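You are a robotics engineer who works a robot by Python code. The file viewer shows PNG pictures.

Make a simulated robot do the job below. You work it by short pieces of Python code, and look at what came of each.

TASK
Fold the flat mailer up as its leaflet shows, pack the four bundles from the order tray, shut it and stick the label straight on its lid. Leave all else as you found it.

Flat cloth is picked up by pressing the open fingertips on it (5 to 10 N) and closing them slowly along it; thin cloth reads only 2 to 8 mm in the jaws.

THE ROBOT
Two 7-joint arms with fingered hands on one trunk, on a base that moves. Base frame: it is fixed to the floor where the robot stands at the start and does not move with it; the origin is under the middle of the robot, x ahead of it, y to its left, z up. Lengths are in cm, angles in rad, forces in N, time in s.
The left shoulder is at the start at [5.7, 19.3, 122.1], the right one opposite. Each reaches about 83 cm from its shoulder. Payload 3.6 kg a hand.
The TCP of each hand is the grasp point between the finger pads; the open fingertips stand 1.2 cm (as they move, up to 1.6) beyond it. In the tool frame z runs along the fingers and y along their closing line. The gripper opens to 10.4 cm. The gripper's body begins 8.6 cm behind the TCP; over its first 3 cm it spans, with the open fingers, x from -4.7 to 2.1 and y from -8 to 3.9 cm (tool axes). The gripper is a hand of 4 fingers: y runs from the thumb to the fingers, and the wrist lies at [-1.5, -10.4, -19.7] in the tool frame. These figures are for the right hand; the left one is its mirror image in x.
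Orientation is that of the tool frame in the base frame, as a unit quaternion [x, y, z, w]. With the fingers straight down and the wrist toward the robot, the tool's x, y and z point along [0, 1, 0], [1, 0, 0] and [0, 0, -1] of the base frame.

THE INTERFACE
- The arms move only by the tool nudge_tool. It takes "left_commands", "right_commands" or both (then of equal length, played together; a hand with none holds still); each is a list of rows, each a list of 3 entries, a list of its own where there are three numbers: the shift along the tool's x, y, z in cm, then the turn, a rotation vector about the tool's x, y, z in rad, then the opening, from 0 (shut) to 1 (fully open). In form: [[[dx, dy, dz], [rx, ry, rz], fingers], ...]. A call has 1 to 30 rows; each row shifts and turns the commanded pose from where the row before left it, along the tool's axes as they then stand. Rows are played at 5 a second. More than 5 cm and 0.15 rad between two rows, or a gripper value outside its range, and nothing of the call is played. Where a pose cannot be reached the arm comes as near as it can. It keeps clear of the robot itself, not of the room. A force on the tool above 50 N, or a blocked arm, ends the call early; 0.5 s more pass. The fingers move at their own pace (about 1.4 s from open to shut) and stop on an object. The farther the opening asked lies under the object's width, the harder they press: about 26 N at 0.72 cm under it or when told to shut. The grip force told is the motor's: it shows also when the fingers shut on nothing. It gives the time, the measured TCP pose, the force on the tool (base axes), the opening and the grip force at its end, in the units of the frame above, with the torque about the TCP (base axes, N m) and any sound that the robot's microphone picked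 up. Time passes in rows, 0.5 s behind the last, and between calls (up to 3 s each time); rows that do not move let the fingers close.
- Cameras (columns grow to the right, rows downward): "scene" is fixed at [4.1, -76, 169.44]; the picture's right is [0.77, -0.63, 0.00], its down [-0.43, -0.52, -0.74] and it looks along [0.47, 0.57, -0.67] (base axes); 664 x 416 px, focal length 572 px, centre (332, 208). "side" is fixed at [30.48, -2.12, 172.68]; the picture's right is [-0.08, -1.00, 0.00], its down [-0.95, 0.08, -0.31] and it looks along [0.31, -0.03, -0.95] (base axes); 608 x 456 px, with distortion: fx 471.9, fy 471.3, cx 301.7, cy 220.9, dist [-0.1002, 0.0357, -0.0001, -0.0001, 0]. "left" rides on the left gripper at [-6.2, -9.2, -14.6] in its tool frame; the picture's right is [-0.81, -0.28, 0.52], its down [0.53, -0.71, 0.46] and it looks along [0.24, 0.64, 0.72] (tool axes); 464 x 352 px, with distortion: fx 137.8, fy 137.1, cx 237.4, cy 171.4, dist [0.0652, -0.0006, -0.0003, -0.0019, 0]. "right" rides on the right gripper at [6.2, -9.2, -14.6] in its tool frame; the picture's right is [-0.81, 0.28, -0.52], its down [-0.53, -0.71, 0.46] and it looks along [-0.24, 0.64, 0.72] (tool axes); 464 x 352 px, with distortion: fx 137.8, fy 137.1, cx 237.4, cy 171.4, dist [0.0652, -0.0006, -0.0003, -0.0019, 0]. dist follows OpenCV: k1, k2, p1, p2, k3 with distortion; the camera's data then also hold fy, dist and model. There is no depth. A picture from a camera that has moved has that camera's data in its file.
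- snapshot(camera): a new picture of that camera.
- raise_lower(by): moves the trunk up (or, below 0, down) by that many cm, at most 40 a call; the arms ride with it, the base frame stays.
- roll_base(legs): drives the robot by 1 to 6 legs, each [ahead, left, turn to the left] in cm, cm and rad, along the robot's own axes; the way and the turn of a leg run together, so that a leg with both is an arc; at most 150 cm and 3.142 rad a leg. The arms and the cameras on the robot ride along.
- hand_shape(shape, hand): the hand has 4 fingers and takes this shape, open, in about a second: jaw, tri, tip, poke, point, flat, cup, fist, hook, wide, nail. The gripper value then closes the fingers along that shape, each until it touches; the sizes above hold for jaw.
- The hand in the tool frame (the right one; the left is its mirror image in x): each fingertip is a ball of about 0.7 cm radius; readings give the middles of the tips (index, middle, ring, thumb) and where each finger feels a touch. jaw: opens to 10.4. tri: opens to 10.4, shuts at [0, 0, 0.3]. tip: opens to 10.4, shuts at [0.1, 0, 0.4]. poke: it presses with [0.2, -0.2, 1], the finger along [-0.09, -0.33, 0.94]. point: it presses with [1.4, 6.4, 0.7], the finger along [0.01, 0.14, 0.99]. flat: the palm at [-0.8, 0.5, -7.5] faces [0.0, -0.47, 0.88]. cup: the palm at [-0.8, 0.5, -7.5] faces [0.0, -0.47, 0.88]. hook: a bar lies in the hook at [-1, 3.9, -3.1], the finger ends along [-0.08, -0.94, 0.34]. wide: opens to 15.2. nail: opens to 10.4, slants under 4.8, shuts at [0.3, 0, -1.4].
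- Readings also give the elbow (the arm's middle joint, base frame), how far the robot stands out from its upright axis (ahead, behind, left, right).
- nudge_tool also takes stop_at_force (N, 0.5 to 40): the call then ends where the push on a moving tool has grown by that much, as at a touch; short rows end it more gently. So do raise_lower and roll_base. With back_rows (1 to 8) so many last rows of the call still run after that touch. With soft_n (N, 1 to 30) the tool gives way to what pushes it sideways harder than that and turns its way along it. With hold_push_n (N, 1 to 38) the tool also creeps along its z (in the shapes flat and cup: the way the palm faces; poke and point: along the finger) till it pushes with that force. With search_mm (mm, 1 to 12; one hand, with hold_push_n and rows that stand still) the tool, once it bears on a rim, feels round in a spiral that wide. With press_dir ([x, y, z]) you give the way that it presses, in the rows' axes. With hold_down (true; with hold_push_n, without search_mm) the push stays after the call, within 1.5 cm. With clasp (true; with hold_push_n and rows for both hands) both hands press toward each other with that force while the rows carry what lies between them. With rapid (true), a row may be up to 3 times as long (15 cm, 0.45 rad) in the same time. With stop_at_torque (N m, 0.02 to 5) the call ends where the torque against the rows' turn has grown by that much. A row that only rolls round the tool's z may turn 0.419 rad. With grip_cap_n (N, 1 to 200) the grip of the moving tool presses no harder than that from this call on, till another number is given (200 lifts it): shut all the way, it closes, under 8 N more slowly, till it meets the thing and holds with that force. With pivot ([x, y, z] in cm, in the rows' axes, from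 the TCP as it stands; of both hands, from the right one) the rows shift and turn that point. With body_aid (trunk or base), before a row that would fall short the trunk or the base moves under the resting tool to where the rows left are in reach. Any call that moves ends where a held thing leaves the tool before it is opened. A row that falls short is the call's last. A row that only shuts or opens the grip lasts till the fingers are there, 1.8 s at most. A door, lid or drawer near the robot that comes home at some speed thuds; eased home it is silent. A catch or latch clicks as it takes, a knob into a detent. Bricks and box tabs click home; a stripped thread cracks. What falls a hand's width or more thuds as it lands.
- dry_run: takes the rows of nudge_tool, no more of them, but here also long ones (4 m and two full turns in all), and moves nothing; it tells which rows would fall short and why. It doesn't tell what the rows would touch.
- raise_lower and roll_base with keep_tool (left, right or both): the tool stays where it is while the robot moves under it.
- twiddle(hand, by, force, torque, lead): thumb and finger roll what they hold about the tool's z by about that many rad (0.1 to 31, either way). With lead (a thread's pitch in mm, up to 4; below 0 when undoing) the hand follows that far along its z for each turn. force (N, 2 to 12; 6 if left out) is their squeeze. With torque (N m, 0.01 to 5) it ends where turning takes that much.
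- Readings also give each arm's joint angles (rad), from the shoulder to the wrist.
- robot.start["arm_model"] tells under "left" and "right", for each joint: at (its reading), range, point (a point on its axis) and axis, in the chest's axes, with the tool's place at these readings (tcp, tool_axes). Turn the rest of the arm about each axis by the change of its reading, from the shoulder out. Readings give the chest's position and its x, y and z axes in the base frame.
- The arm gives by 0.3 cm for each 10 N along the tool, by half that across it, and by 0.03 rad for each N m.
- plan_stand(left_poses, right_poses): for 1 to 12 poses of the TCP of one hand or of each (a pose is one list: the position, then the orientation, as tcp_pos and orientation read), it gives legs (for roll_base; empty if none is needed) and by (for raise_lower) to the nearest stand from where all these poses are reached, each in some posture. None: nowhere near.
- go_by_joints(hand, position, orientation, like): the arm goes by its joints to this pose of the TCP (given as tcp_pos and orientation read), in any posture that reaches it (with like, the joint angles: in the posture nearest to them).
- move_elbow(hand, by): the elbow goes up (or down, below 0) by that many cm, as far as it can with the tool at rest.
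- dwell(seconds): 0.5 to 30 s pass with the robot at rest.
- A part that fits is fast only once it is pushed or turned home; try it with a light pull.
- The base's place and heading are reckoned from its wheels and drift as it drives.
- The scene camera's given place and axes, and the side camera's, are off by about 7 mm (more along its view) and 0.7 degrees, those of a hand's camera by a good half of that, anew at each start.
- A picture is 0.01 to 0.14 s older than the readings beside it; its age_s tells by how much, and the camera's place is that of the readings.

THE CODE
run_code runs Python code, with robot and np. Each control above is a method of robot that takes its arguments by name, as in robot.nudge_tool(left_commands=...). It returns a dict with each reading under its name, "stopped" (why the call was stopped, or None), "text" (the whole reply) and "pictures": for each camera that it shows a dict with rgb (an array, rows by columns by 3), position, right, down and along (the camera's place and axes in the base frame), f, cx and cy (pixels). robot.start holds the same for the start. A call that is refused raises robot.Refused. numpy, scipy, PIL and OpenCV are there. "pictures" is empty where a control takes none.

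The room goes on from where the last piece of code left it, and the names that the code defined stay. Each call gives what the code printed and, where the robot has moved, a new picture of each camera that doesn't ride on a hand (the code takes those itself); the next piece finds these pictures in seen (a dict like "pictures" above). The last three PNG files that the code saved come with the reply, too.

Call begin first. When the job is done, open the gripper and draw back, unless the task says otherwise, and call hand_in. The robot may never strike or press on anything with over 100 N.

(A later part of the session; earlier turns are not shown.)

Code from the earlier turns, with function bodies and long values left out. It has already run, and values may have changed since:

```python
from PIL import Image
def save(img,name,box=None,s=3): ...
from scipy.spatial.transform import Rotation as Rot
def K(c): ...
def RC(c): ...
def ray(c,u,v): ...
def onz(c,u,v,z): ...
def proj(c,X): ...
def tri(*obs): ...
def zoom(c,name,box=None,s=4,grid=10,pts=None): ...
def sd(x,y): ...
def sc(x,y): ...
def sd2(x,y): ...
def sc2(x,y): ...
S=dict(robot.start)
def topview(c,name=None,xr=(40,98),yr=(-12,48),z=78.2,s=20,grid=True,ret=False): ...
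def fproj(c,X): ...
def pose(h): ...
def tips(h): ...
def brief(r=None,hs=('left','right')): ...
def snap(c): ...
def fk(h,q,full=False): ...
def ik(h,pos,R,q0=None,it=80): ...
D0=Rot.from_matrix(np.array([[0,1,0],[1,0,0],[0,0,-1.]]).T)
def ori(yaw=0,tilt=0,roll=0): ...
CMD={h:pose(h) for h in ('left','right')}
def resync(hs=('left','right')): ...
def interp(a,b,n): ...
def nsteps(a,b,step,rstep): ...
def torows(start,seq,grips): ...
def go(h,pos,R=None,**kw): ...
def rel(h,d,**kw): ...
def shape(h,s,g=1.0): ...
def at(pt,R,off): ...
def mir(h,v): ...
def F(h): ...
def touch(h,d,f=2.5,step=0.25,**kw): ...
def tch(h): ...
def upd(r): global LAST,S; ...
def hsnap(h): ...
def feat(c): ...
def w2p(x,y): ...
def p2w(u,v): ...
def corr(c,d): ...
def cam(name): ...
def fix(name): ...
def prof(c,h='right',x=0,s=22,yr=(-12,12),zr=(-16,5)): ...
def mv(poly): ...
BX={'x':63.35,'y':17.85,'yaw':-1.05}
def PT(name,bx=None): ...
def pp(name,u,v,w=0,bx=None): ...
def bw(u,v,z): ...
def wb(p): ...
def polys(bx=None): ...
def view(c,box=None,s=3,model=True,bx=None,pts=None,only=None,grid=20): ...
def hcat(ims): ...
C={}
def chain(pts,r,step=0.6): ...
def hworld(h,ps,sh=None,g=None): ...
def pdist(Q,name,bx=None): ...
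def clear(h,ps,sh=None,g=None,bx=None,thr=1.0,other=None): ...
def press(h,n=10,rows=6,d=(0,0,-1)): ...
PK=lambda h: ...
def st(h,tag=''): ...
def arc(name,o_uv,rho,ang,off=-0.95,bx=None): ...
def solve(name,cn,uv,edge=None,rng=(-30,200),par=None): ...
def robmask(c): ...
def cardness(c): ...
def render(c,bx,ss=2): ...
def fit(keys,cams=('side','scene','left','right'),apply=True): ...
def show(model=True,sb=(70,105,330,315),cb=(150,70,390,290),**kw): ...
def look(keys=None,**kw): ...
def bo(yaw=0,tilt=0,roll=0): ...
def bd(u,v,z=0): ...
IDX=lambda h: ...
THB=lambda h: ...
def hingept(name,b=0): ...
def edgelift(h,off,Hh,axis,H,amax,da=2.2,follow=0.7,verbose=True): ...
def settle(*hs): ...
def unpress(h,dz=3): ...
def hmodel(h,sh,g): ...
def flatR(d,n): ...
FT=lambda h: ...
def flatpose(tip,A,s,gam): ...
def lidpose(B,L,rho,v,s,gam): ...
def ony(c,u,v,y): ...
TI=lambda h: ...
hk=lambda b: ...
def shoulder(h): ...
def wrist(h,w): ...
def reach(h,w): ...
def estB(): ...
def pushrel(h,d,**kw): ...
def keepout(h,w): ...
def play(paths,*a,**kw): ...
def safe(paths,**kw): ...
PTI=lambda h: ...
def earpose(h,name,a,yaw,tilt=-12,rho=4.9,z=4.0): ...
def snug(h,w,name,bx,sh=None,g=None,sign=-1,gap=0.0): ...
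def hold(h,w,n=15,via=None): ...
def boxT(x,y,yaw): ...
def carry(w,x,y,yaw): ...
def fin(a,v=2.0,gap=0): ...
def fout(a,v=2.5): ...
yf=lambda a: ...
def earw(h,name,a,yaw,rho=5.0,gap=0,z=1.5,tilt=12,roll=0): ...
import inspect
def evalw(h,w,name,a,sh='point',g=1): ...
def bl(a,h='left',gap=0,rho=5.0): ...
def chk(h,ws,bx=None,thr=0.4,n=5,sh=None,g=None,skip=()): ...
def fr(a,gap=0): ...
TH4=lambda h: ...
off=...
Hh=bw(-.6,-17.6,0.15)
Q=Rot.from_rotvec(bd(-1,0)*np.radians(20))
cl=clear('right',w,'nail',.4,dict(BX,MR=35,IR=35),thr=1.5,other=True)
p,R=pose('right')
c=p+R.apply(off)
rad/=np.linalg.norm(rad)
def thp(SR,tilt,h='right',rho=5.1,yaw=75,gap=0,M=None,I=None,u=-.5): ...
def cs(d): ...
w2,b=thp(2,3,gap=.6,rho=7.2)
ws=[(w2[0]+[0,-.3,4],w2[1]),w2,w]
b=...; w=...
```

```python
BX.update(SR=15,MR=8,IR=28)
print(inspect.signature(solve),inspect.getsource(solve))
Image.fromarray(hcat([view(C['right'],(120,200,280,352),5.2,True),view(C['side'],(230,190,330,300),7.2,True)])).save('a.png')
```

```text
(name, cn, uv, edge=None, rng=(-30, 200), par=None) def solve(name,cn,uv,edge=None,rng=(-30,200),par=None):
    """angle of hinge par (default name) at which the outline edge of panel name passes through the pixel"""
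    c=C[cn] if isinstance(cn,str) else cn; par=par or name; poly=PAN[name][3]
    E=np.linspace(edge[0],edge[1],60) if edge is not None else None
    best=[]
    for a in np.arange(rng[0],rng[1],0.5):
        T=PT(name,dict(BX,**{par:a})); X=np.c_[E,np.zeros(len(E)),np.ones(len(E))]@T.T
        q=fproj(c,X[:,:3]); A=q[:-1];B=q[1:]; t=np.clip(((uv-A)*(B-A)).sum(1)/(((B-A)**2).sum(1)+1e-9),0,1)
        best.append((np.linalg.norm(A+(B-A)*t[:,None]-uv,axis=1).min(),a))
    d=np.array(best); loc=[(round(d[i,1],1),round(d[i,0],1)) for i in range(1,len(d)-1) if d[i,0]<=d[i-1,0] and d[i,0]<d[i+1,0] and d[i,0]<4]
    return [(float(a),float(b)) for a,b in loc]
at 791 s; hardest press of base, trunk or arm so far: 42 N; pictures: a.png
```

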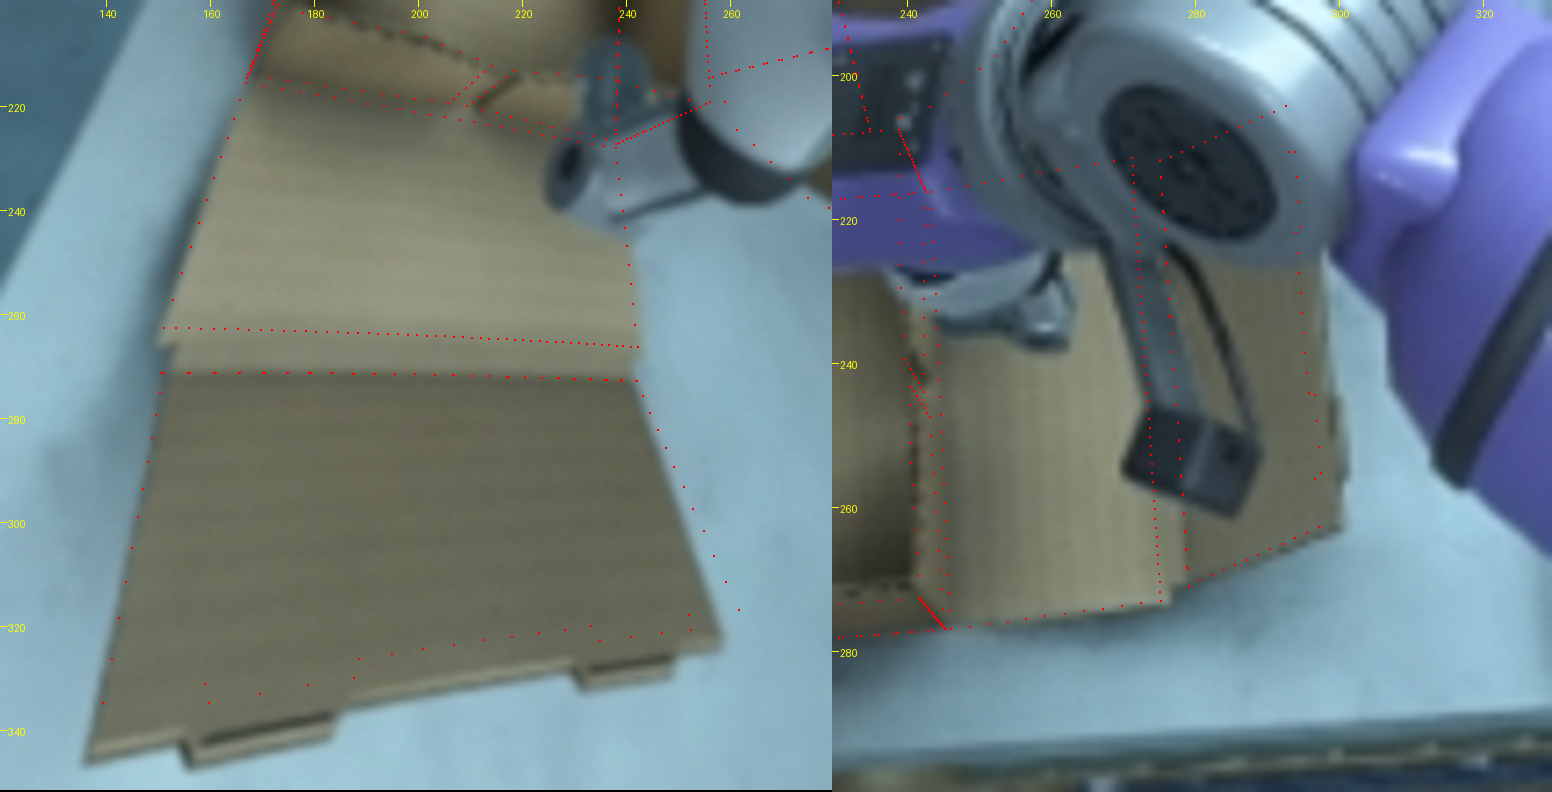

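```python
BX.update(SR=14,MR=6,IR=25)
def sidep(S_,roll,rho,h='right',gap=0,M=8,I=27,yaw=0,tilt=0,u=0):
    s=1 if h=='right' else -1; k='R' if s>0 else 'L'
    b=dict(BX); b['S'+k]=S_; b['M'+k]=M; b['I'+k]=I
    c=pp('I'+k,u,-s*(18.4+rho),-0.85-gap,b) if rho>=0 else pp('S'+k,u,-s*(17.5+rho),-0.85-gap,b)
    R=Rot.from_rotvec(bd(1,0)*np.radians(roll*s))*bo(yaw*s,tilt)
    return at(c,R,mir(h,[0.12,0,-1.47])),b
for S_,roll,rho in ((14,55,2.3),(14,60,2.3),(30,45,1),(50,35,-.5),(70,30,-1),(90,20,-1)):
    w,b=sidep(S_,roll,rho,M=6,I=25); print(S_,roll,wb(w[0]+w[1].apply([0.12,0,-1.47])),cs(clear('right',w,'nail',.4,b,other=True)),reach('right',w),np.round(wrist('right',w)))
w0,b=sidep(14,57,2.6,M=6,I=25,gap=.6)
pre=(w0[0]+[0,-4,5],w0[1]); p1=(CMD['right'][0]+[0,-10,2],CMD['right'][1])
print(chk('right',[p1,pre,w0],sh='nail',g=.4,thr=.6))
print(play({'right':[p1,pre,w0]+[sidep(*x)[0] for x in ((30,45,1),(50,35,-.5),(70,30,-1),(90,20,-1))]},dry=True))
```

```text
14 55 [ -0.   -20.38   3.02] {'IR-thumb': -0.1, 'IR-index': -0.1, 'table-mid': 0.7, 'tray-palm': 1.0, 'tray-mid': 0.2, 'HH index/index': 19.3} 45.7 [ 47. -17.  88.]
14 60 [ -0.   -20.38   3.02] {'IR-thumb': -0.0, 'IR-index': -0.0, 'table-mid': 0.4, 'tray-palm': 0.3, 'tray-mid': -0.4, 'HH index/index': 19.3} 47.0 [ 47. -18.  87.]
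30 45 [  0.   -18.61   4.32] {'MR-thumb': 0.5, 'MR-index': 0.4, 'IR-thumb': -0.0, 'IR-index': -0.0, 'HH index/index': 17.4} 41.8 [ 47. -14.  92.]
50 35 [  0.   -15.56   4.08] {'SR-thumb': -0.2, 'SR-index': -0.2, 'MR-mid': 1.0, 'MR-thumb': -0.3, 'MR-index': -0.3, 'IR-mid': 1.0, 'IR-thumb': -0.3, 'IR-index': -0.3, 'HH index/index': 14.4} 39.2 [47. -8. 94.]
70 30 [  0.   -13.78   4.89] {'WR-index': 0.9, 'SR-thumb': -0.1, 'SR-index': -0.0, 'MR-thumb': -0.0, 'MR-index': -0.0, 'IR-thumb': 0.1, 'IR-index': 0.0, 'HH index/index': 12.6} 37.6 [47. -5. 96.]
90 20 [  0.  -12.    5.5] {'B-index': 0.7, 'FR-thumb': 0.2, 'BR-index': 0.3, 'WR-index': -0.4, 'SR-thumb': 0.0, 'SR-index': -0.0, 'MR-thumb': 0.1, 'MR-index': 0.2, 'IR-thumb': 0.4, 'IR-index': 0.4, 'HH index/index': 10.8} 36.0 [47. -1. 98.]
{'IR-thumb': (0.2, 2), 'IR-index': (0.1, 2), 'tray-mid': (-0.6, 2), 'table-mid': (0.4, 2), 'tray-palm': (0.5, 2)}
every row is in reach
right fingertips at the last pose, as now bent (base frame): [[60.0, 6.8, 81.4], [56.8, 4.8, 84.1], [56.5, 3.0, 84.3], [54.3, 6.8, 81.4]]
at 791 s; hardest press of base, trunk or arm so far: 42 N; pictures: scene, side
```

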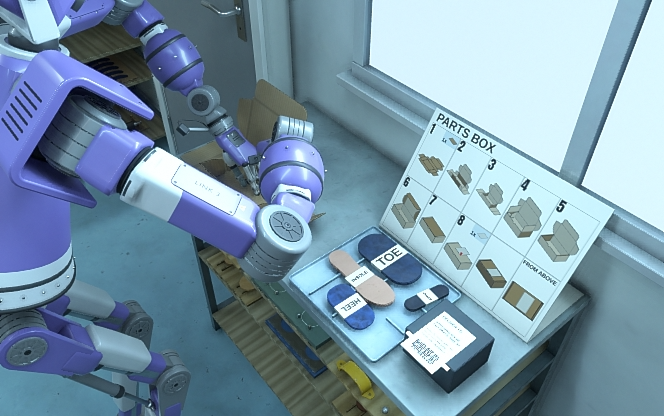

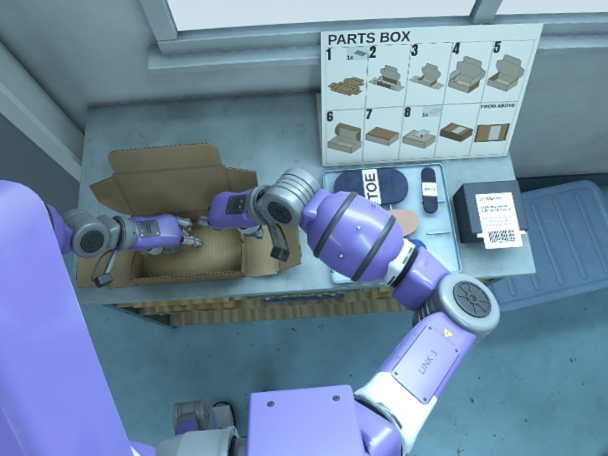

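```python
U=-1.3
w0,b=sidep(14,47,3.3,M=6,I=25,gap=.5,u=U)
pre=(w0[0]+[0,-3,5],w0[1]); p1=(CMD['right'][0]+[0,-10,2],CMD['right'][1])
c=chk('right',[p1,pre,w0],sh='nail',g=.4,thr=.9); print(c)
seq=[(14,47,3.3),(22,46,2.4),(30,44,1.6),(40,40,.8),(50,36,.1),(60,33,-.7),(70,30,-1),(80,26,-1),(90,22,-1)]
for x in seq:
    w,b=sidep(*x,u=U); print(x,{k:v for k,v in cs(clear('right',w,'nail',.4,b,thr=.9)).items() if k[:2] not in('IR','MR','SR')})
if all(v[0]>.6 for k,v in c.items() if k.startswith('tray')):
    safe({'right':[p1,pre]},step=2.5); safe({'right':[w0]},step=1); settle('right'); st('right')
    for x in seq[:5]:
        w,b=sidep(*x,u=U); play({'right':[w]},step=.5,quiet=True); st('right',x[0])
        if np.linalg.norm(F('right'))>8: break
    BX.update(b); look()
```

```text
{'IR-thumb': (-0.2, 2), 'IR-index': (-0.2, 2), 'tray-mid': (0.7, 2)}
(14, 47, 3.3) {}
(22, 46, 2.4) {}
(30, 44, 1.6) {}
(40, 40, 0.8) {}
(50, 36, 0.1) {}
(60, 33, -0.7) {}
(70, 30, -1) {}
(80, 26, -1) {}
(90, 22, -1) {'F-thumb': 0.7, 'FR-thumb': 0.2, 'BR-index': 0.4, 'WR-index': 0.9}
 R tcp [55.98 -1.65 78.28] F [ 0.   0.6 -0.3] idx [58.83 -2.58 79.32] th [53.11 -2.52 79.44] None
14 R tcp [56.05 -0.98 78.88] F [-0.1 -0.4 -0.1] idx [58.9  -1.91 79.92] th [53.17 -1.97 79.95] None
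22 R tcp [56.23  0.08 79.34] F [ 0.5  0.3 -0.9] idx [59.07 -0.84 80.39] th [53.35 -0.89 80.42] [None, None, None, [53.29, -0.2, 80.88]]
30 R tcp [56.21  0.06 79.34] F [ 0.3 -0.2 -0.5] idx [59.06 -0.86 80.39] th [53.34 -0.91 80.43] [None, None, None, [53.31, -0.34, 80.81]]
40 R tcp [56.09  0.63 79.52] F [-0.7 -1.6  0.5] idx [58.94 -0.27 80.58] th [53.22 -0.31 80.6 ] [None, None, None, [53.63, 0.59, 80.65]]
50 R tcp [56.09  1.07 79.77] F [-0.4 -1.8  0.5] idx [58.94  0.19 80.85] th [53.23  0.07 80.98] [None, None, None, [53.63, 1.0, 80.86]]
at 803 s; hardest press of base, trunk or arm so far: 42 N; pictures: scene, side, a.png, b.png
```

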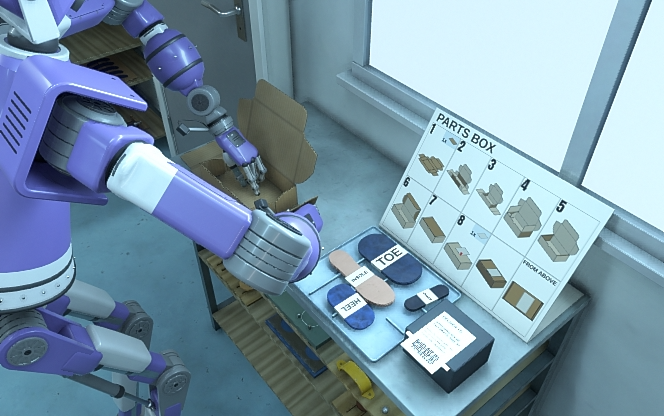

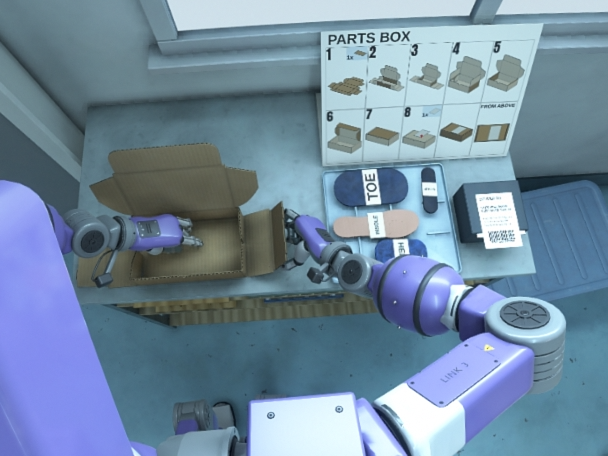

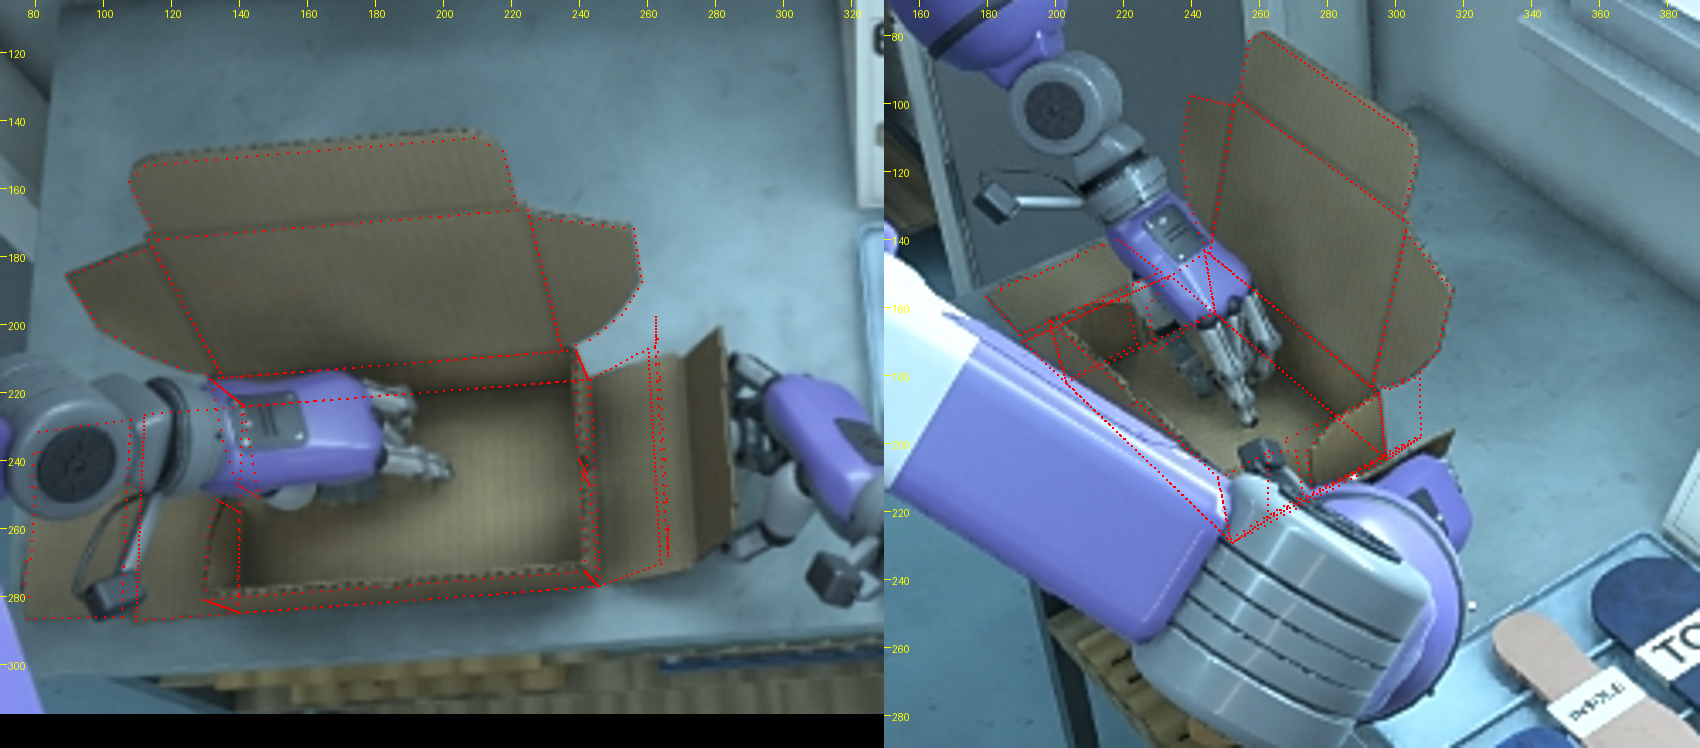

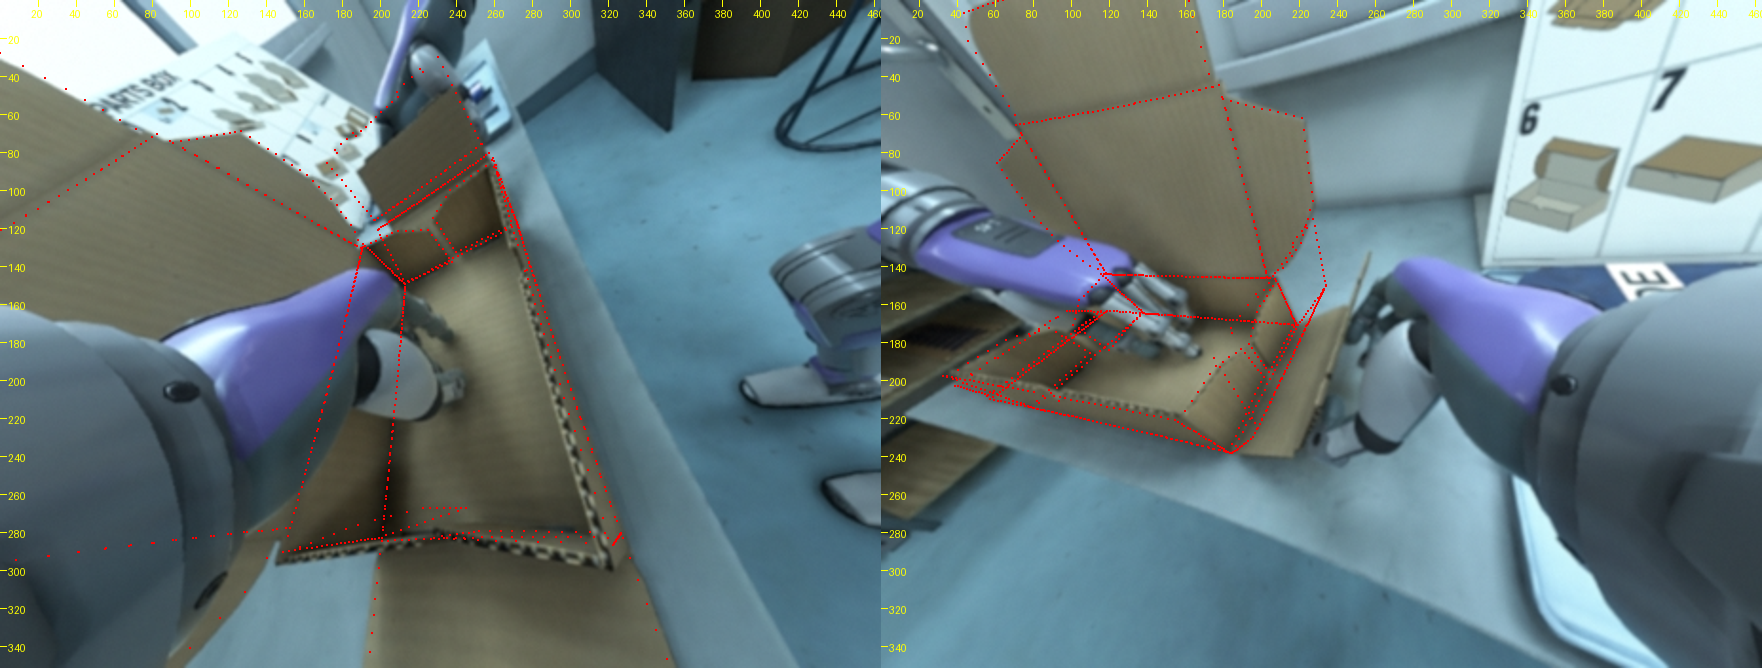

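```python
print(LAST['text']); print(CMD['right'][0], sidep(*seq[4],u=U)[0][0])
```

```text
time_s: 802.9
left_tcp_pos: [57.93, 22.3, 77.34]
left_orientation: [0.992, 0.128, 0.004, 0.015]
left_contact_force: [-2.2, 3.8, 20.3]
left_still pressing with: 22
left_torque: [-0.78, -0.12, -0.04]
left_gripper_width: 1.98
left_grasp_force: 8.2
left_shape: jaw
left_fingertips: [[-0.45, 5.02, 0.46], [1.0, -0.1, 0.02], [2.79, 2.44, 0.02], [-0.24, 0.53, -0.12]]
left_touch: [[-0.83, 5.36, 1.11], [0.63, -0.16, 0.67], -, -]
left_joint angles: [1.939, 0.525, -2.416, 1.681, -1.091, 0.058, 2.433]
left_elbow: [47.91, 50.18, 118.51]
right_tcp_pos: [56.09, 1.07, 79.77]
right_orientation: [0.657, 0.655, 0.265, -0.263]
right_contact_force: [-0.4, -1.8, 0.5]
right_torque: [0.0, 0.01, -0.01]
right_gripper_width: 4.21
right_grasp_force: 0.2
right_shape: nail
right_fingertips: [[0.12, 2.85, -1.38], [-0.99, -0.39, -4.72], [-2.51, -0.67, -5.53], [0.11, -2.85, -1.58]]
right_touch: [-, -, -, [0.7, -2.46, -0.84]]
right_joint angles: [1.34, 1.162, -1.826, 1.873, 2.258, 0.188, -0.148]
right_elbow: [31.43, -29.9, 112.44]
right joints allow a turn about the tool's z of: [0.349, 0.0]
trunk travel left (down, up): [-44.8, 8.8]
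robot x, y, heading: [14.21, 17.1, -0.004]
stands out: [49.4, 26.0, 41.0, 53.7]
chest position: [18.07, 17.02, 122.62]
chest axes: [[0.9181, -0.0026, -0.3963], [0.0028, 1.0, -0.0001], [0.3963, -0.001, 0.9181]]
hardest press of base, trunk or arm so far: 42 N
stopped in row 3 (left hand): the held thing left the tool; the commanded pose is now the measured one
[56.09  1.07 79.77] [56.12  3.21 80.54]
at 803 s; hardest press of base, trunk or arm so far: 42 N; pictures: none, as the robot has not moved
```

```python
resync(['right']); 
for i in range(4):
    if CMD['right'][0][1]>-1.5: rel('right',[0,-1.5-CMD['right'][0][1]-.1,0],step=1,quiet=True)
st('right')
unpress('left',2.5); settle('left')
play({'left':[CMD['left']]},grip=.6,quiet=True,hold=3); print(S['left_fingertips'])
play({'left':[CMD['left']]},grip=.15,quiet=True,hold=5); print(S['left_fingertips'],S['left_grasp_force'])
wl=(bw(0.0,4.5,1.5),bo(-80,0)); print(cs(clear('left',wl,thr=1.2)))
safe({'left':[(wl[0]+[0,0,1.5],wl[1])]},step=1); settle('left'); go('left',*wl,quiet=True); press('left',15,10); st('left')
BX.update(SR=18,MR=6,IR=28); look()
```

```text
R tcp [56.17 -1.61 79.81] F [-0.8 -0.4  0.1] idx [59.02 -2.49 80.89] th [53.25 -2.5  81.05] None
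[[-0.62, 3.89, 0.46], [1.04, 3.91, 0.42], [2.84, 3.88, -0.03], [0.0, -3.94, 0.26]]
[[-0.56, 1.52, 0.37], [1.09, 1.47, 0.34], [2.84, 1.58, 0.02], [-0.01, -1.65, 0.33]] 0.0
{'base-mid': 0.1, 'base-thumb': 0.3, 'base-index': 0.1, 'table-mid': 0.4, 'table-thumb': 0.6, 'table-index': 0.4}
 L tcp [57.64 23.52 77.53] F [-1.2  3.  15.3] idx [57.35 22.07 77.15] th [57.35 25.14 77.2 ] [[56.94, 21.82, 76.39], None, None, [56.93, 25.41, 76.34]]
at 813 s; hardest press of base, trunk or arm so far: 42 N; pictures: scene, side, a.png, b.png
```

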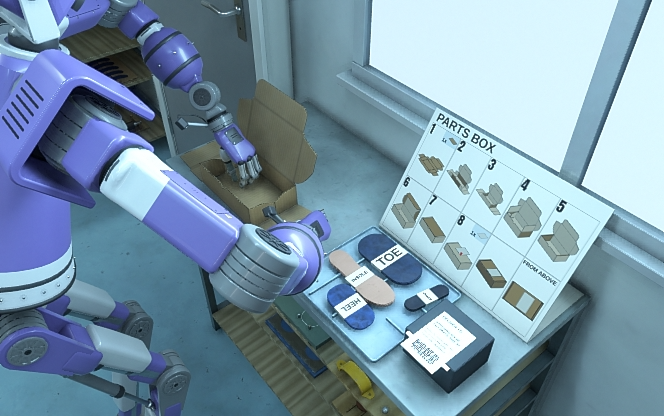

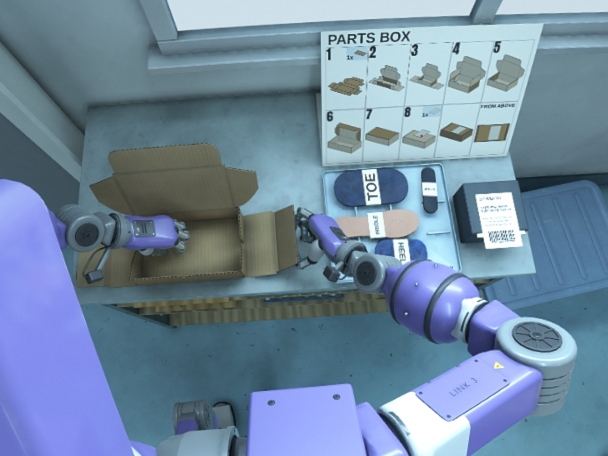

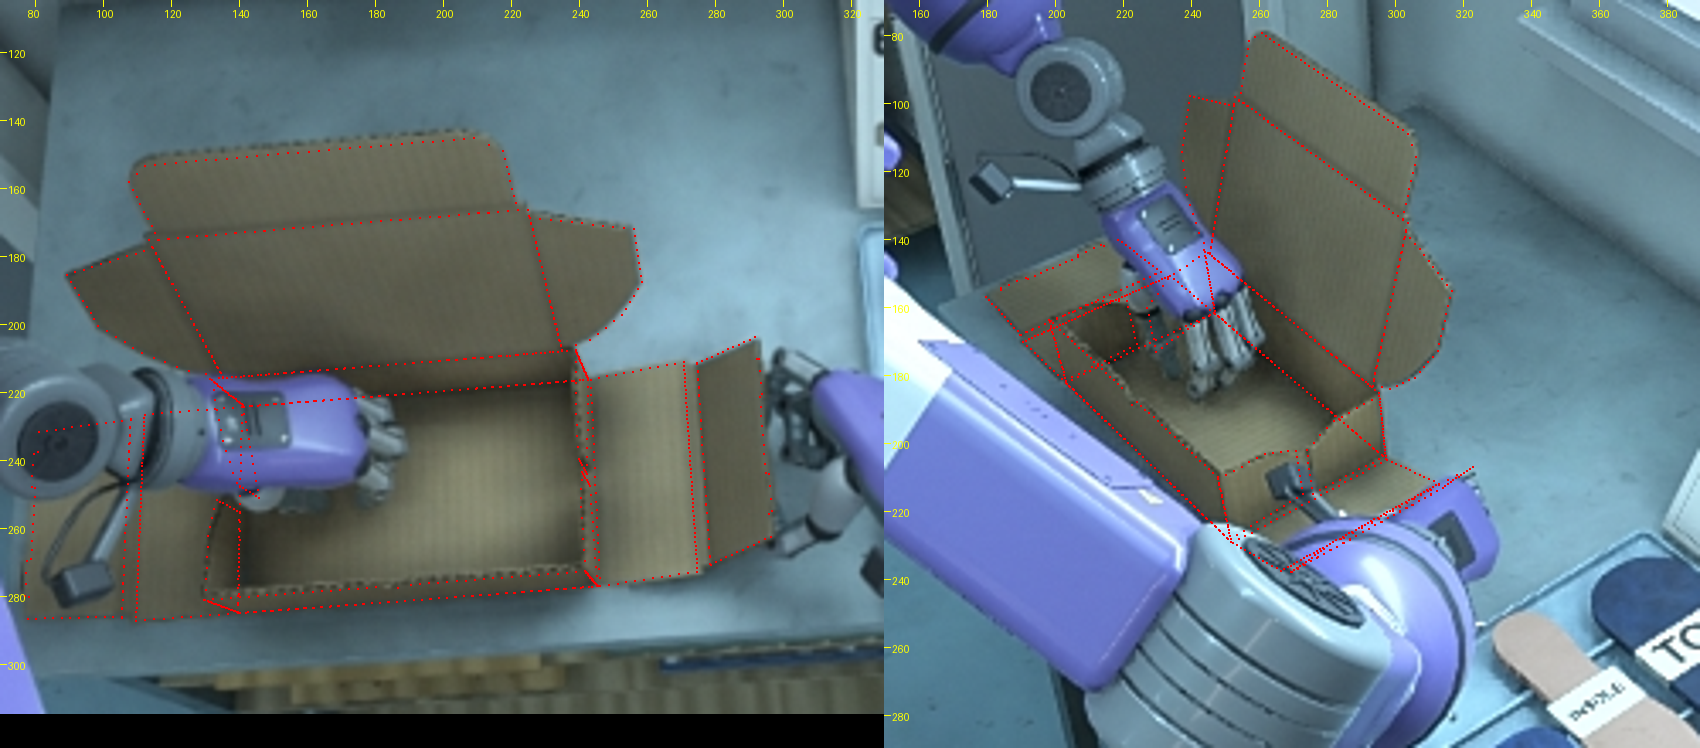

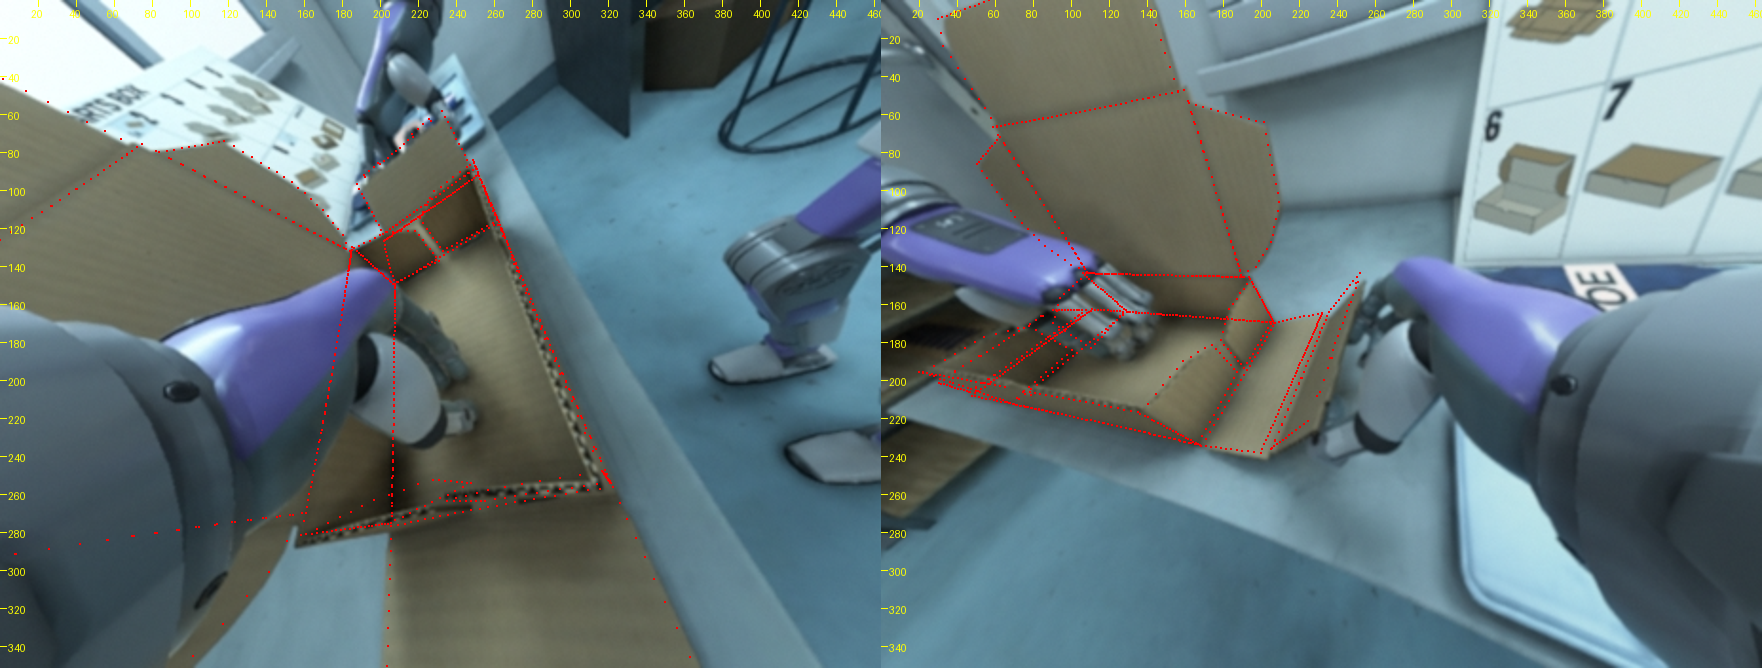

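```python
def run(h,ws,tags=None,fmax=8,step=.5,**kw):
    for i,w in enumerate(ws):
        r=play({h:[w]},step=step,quiet=True,**kw); st(h,tags[i] if tags else i)
        if r.get('bad'): print('BAD',r['stopped']); return False
        if r.get('sound') or 'sound' in r['text'] or 'click' in r['text']: print([l for l in r['text'].split('\n') if 'sound' in l or 'click' in l or 'hear' in l])
        if np.linalg.norm(F(h))>fmax: print('force'); return False
    return True
seq=[(20,46,1.9),(26,44,1.2),(33,42,.6),(41,39,.1),(50,36,-.6),(60,33,-.9),(70,30,-1),(80,26,-1),(86,23,-1),(90,22,-1)]
print([cs(clear('right',sidep(*x,u=U)[0],thr=.9)).get('tray-mid') for x in seq[:2]])
run('right',[sidep(*x,u=U)[0] for x in seq],[x[0] for x in seq])
BX.update(SR=89,MR=6,IR=28); look()
```

```text
[None, None]
20 R tcp [56.29  0.24 78.69] F [-0.4 -0.4 -0.1] idx [59.14 -0.68 79.74] th [53.37 -0.85 79.78] [None, None, None, [53.44, -0.23, 80.21]]
26 R tcp [56.16  1.01 78.93] F [-0.7 -0.6 -1.5] idx [59.01  0.12 80.  ] th [53.23 -0.03 80.07] [None, None, None, [53.5, 0.75, 80.23]]
33 R tcp [56.25  1.6  79.24] F [-0.3 -1.6 -1. ] idx [59.1   0.74 80.33] th [53.33  0.6  80.41] [None, None, None, [53.76, 1.61, 80.22]]
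41 R tcp [56.17  2.32 79.74] F [-0.4 -1.6  0.2] idx [59.02  1.53 80.88] th [53.25  1.38 80.97] [None, None, None, [53.79, 2.38, 80.83]]
50 R tcp [56.41  3.69 79.1 ] F [ -0.9 -13.9   9.6] idx [59.26  2.95 80.27] th [53.54  2.87 80.5 ] [[59.28, 3.59, 80.25], None, None, [53.98, 3.68, 80.29]]
force
at 819 s; hardest press of base, trunk or arm so far: 42 N; pictures: scene, side, a.png, b.png
```

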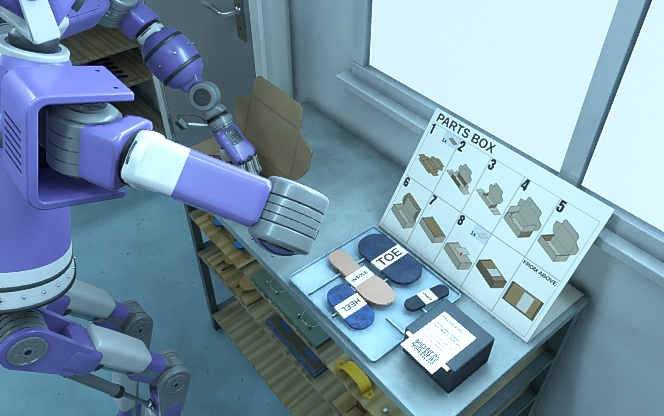

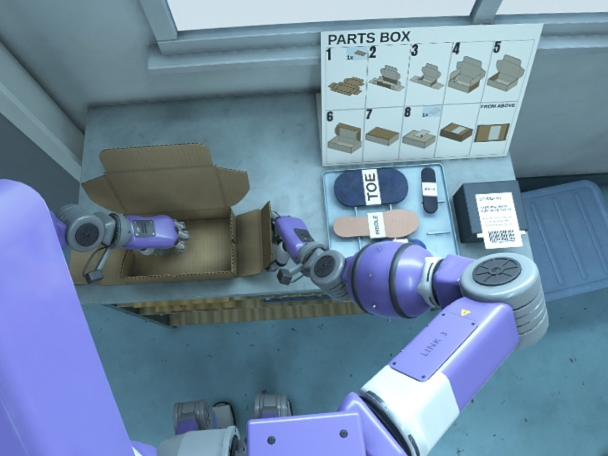

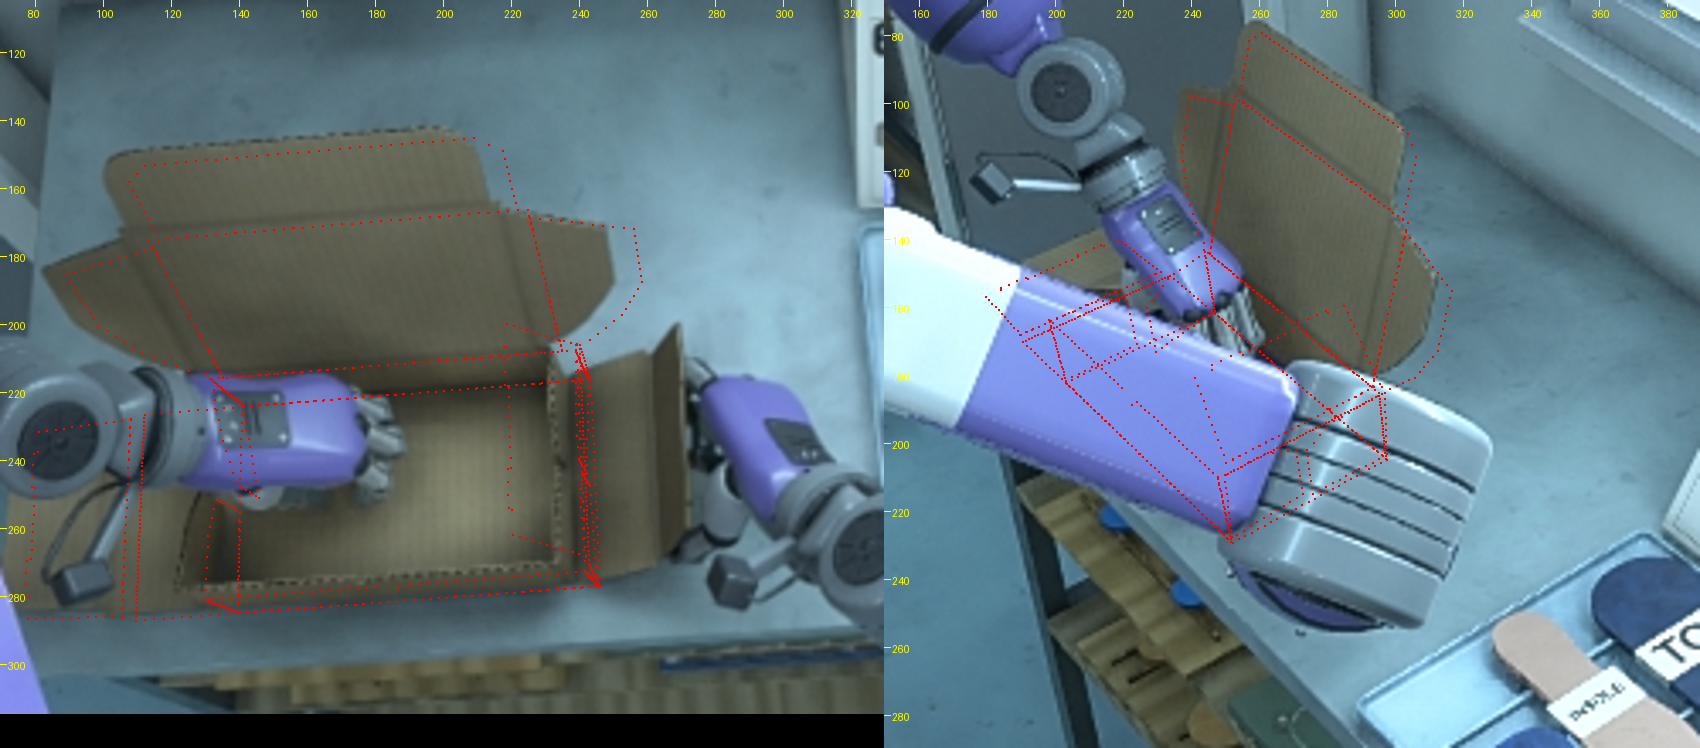

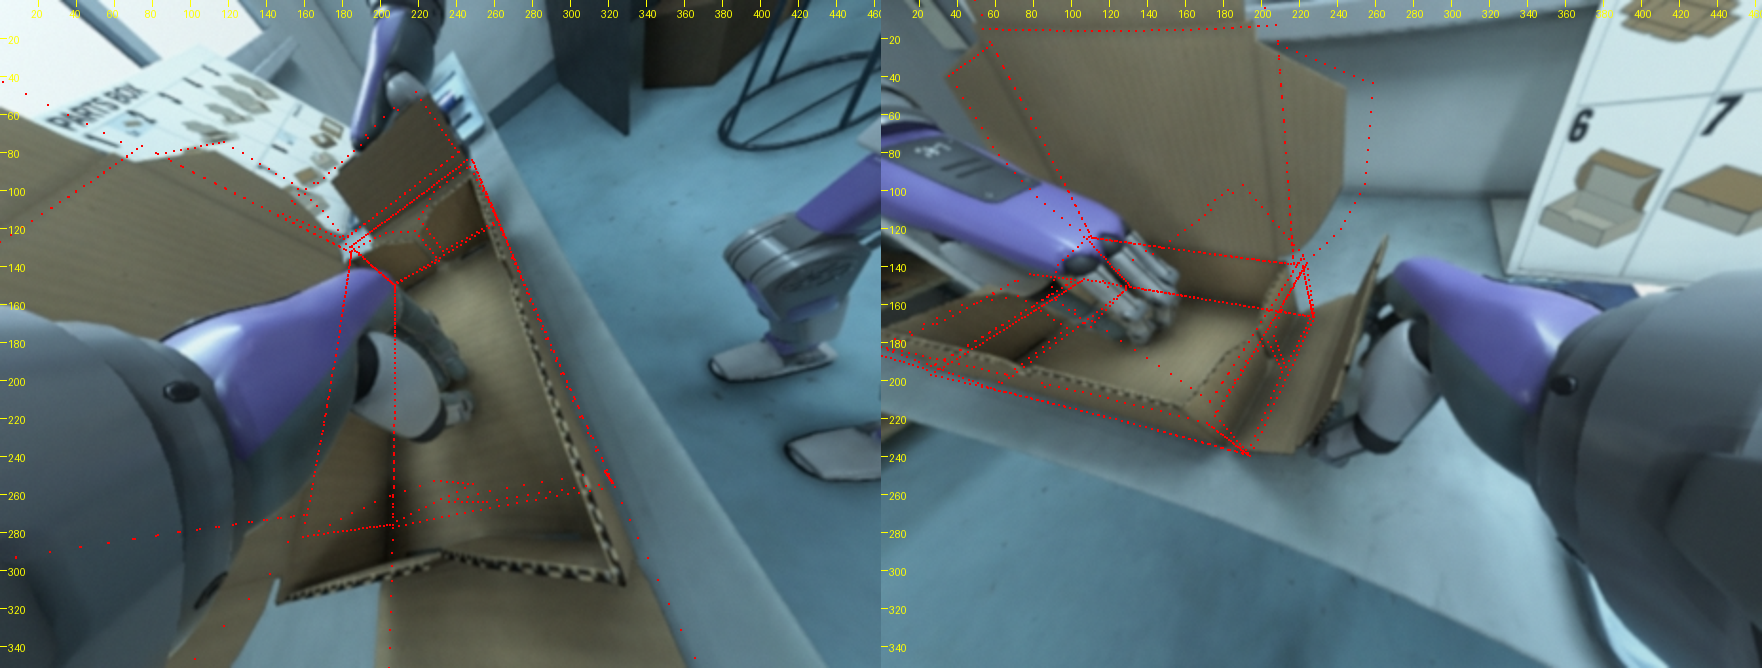

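```python
BX.update(SR=35,MR=15,IR=35,y=20.5,x=57.6,B=91,Lid=-19)
fit(['x','y','yaw','Lid'],cams=('side','scene','right'))
Hh=hingept('SR',U); 
for i in range(6):
    c=tips('right')[[0,3]].mean(0); rad=c-Hh; rad[0]=0; rad/=np.linalg.norm(rad); fr=F('right')@rad; print(round(fr,1),F('right'),np.degrees(np.arcsin(rad[2])))
    if fr<3: break
    rel('right',rad*min(.25,(fr-1.5)*.03),quiet=True)
st('right'); st('left'); look()
```

```text
fit {'x': 57.8, 'y': 20.6, 'yaw': -1.23, 'Lid': -17.95} +- [0.03 0.04 0.16 0.29]
16.9 [ -0.9 -13.9   9.6] 32.82816536474628
7.9 [-0.6 -7.5  3. ] 33.045647897460604
2.4 [ 1.1 -3.3 -0.5] 34.33238916159725
 R tcp [56.3   4.05 79.1 ] F [ 1.1 -3.3 -0.5] idx [59.15  3.32 80.29] th [53.41  3.42 80.36] [None, None, None, [53.65, 4.14, 80.25]]
 L tcp [57.67 23.43 77.45] F [ 0.5 -0.1 16.6] idx [57.37 21.8  77.07] th [57.41 24.63 77.21] [[56.98, 21.72, 76.24], [58.54, 22.26, 76.27], None, [56.93, 24.93, 76.32]]
at 820 s; hardest press of base, trunk or arm so far: 42 N; pictures: scene, side, a.png, b.png
```

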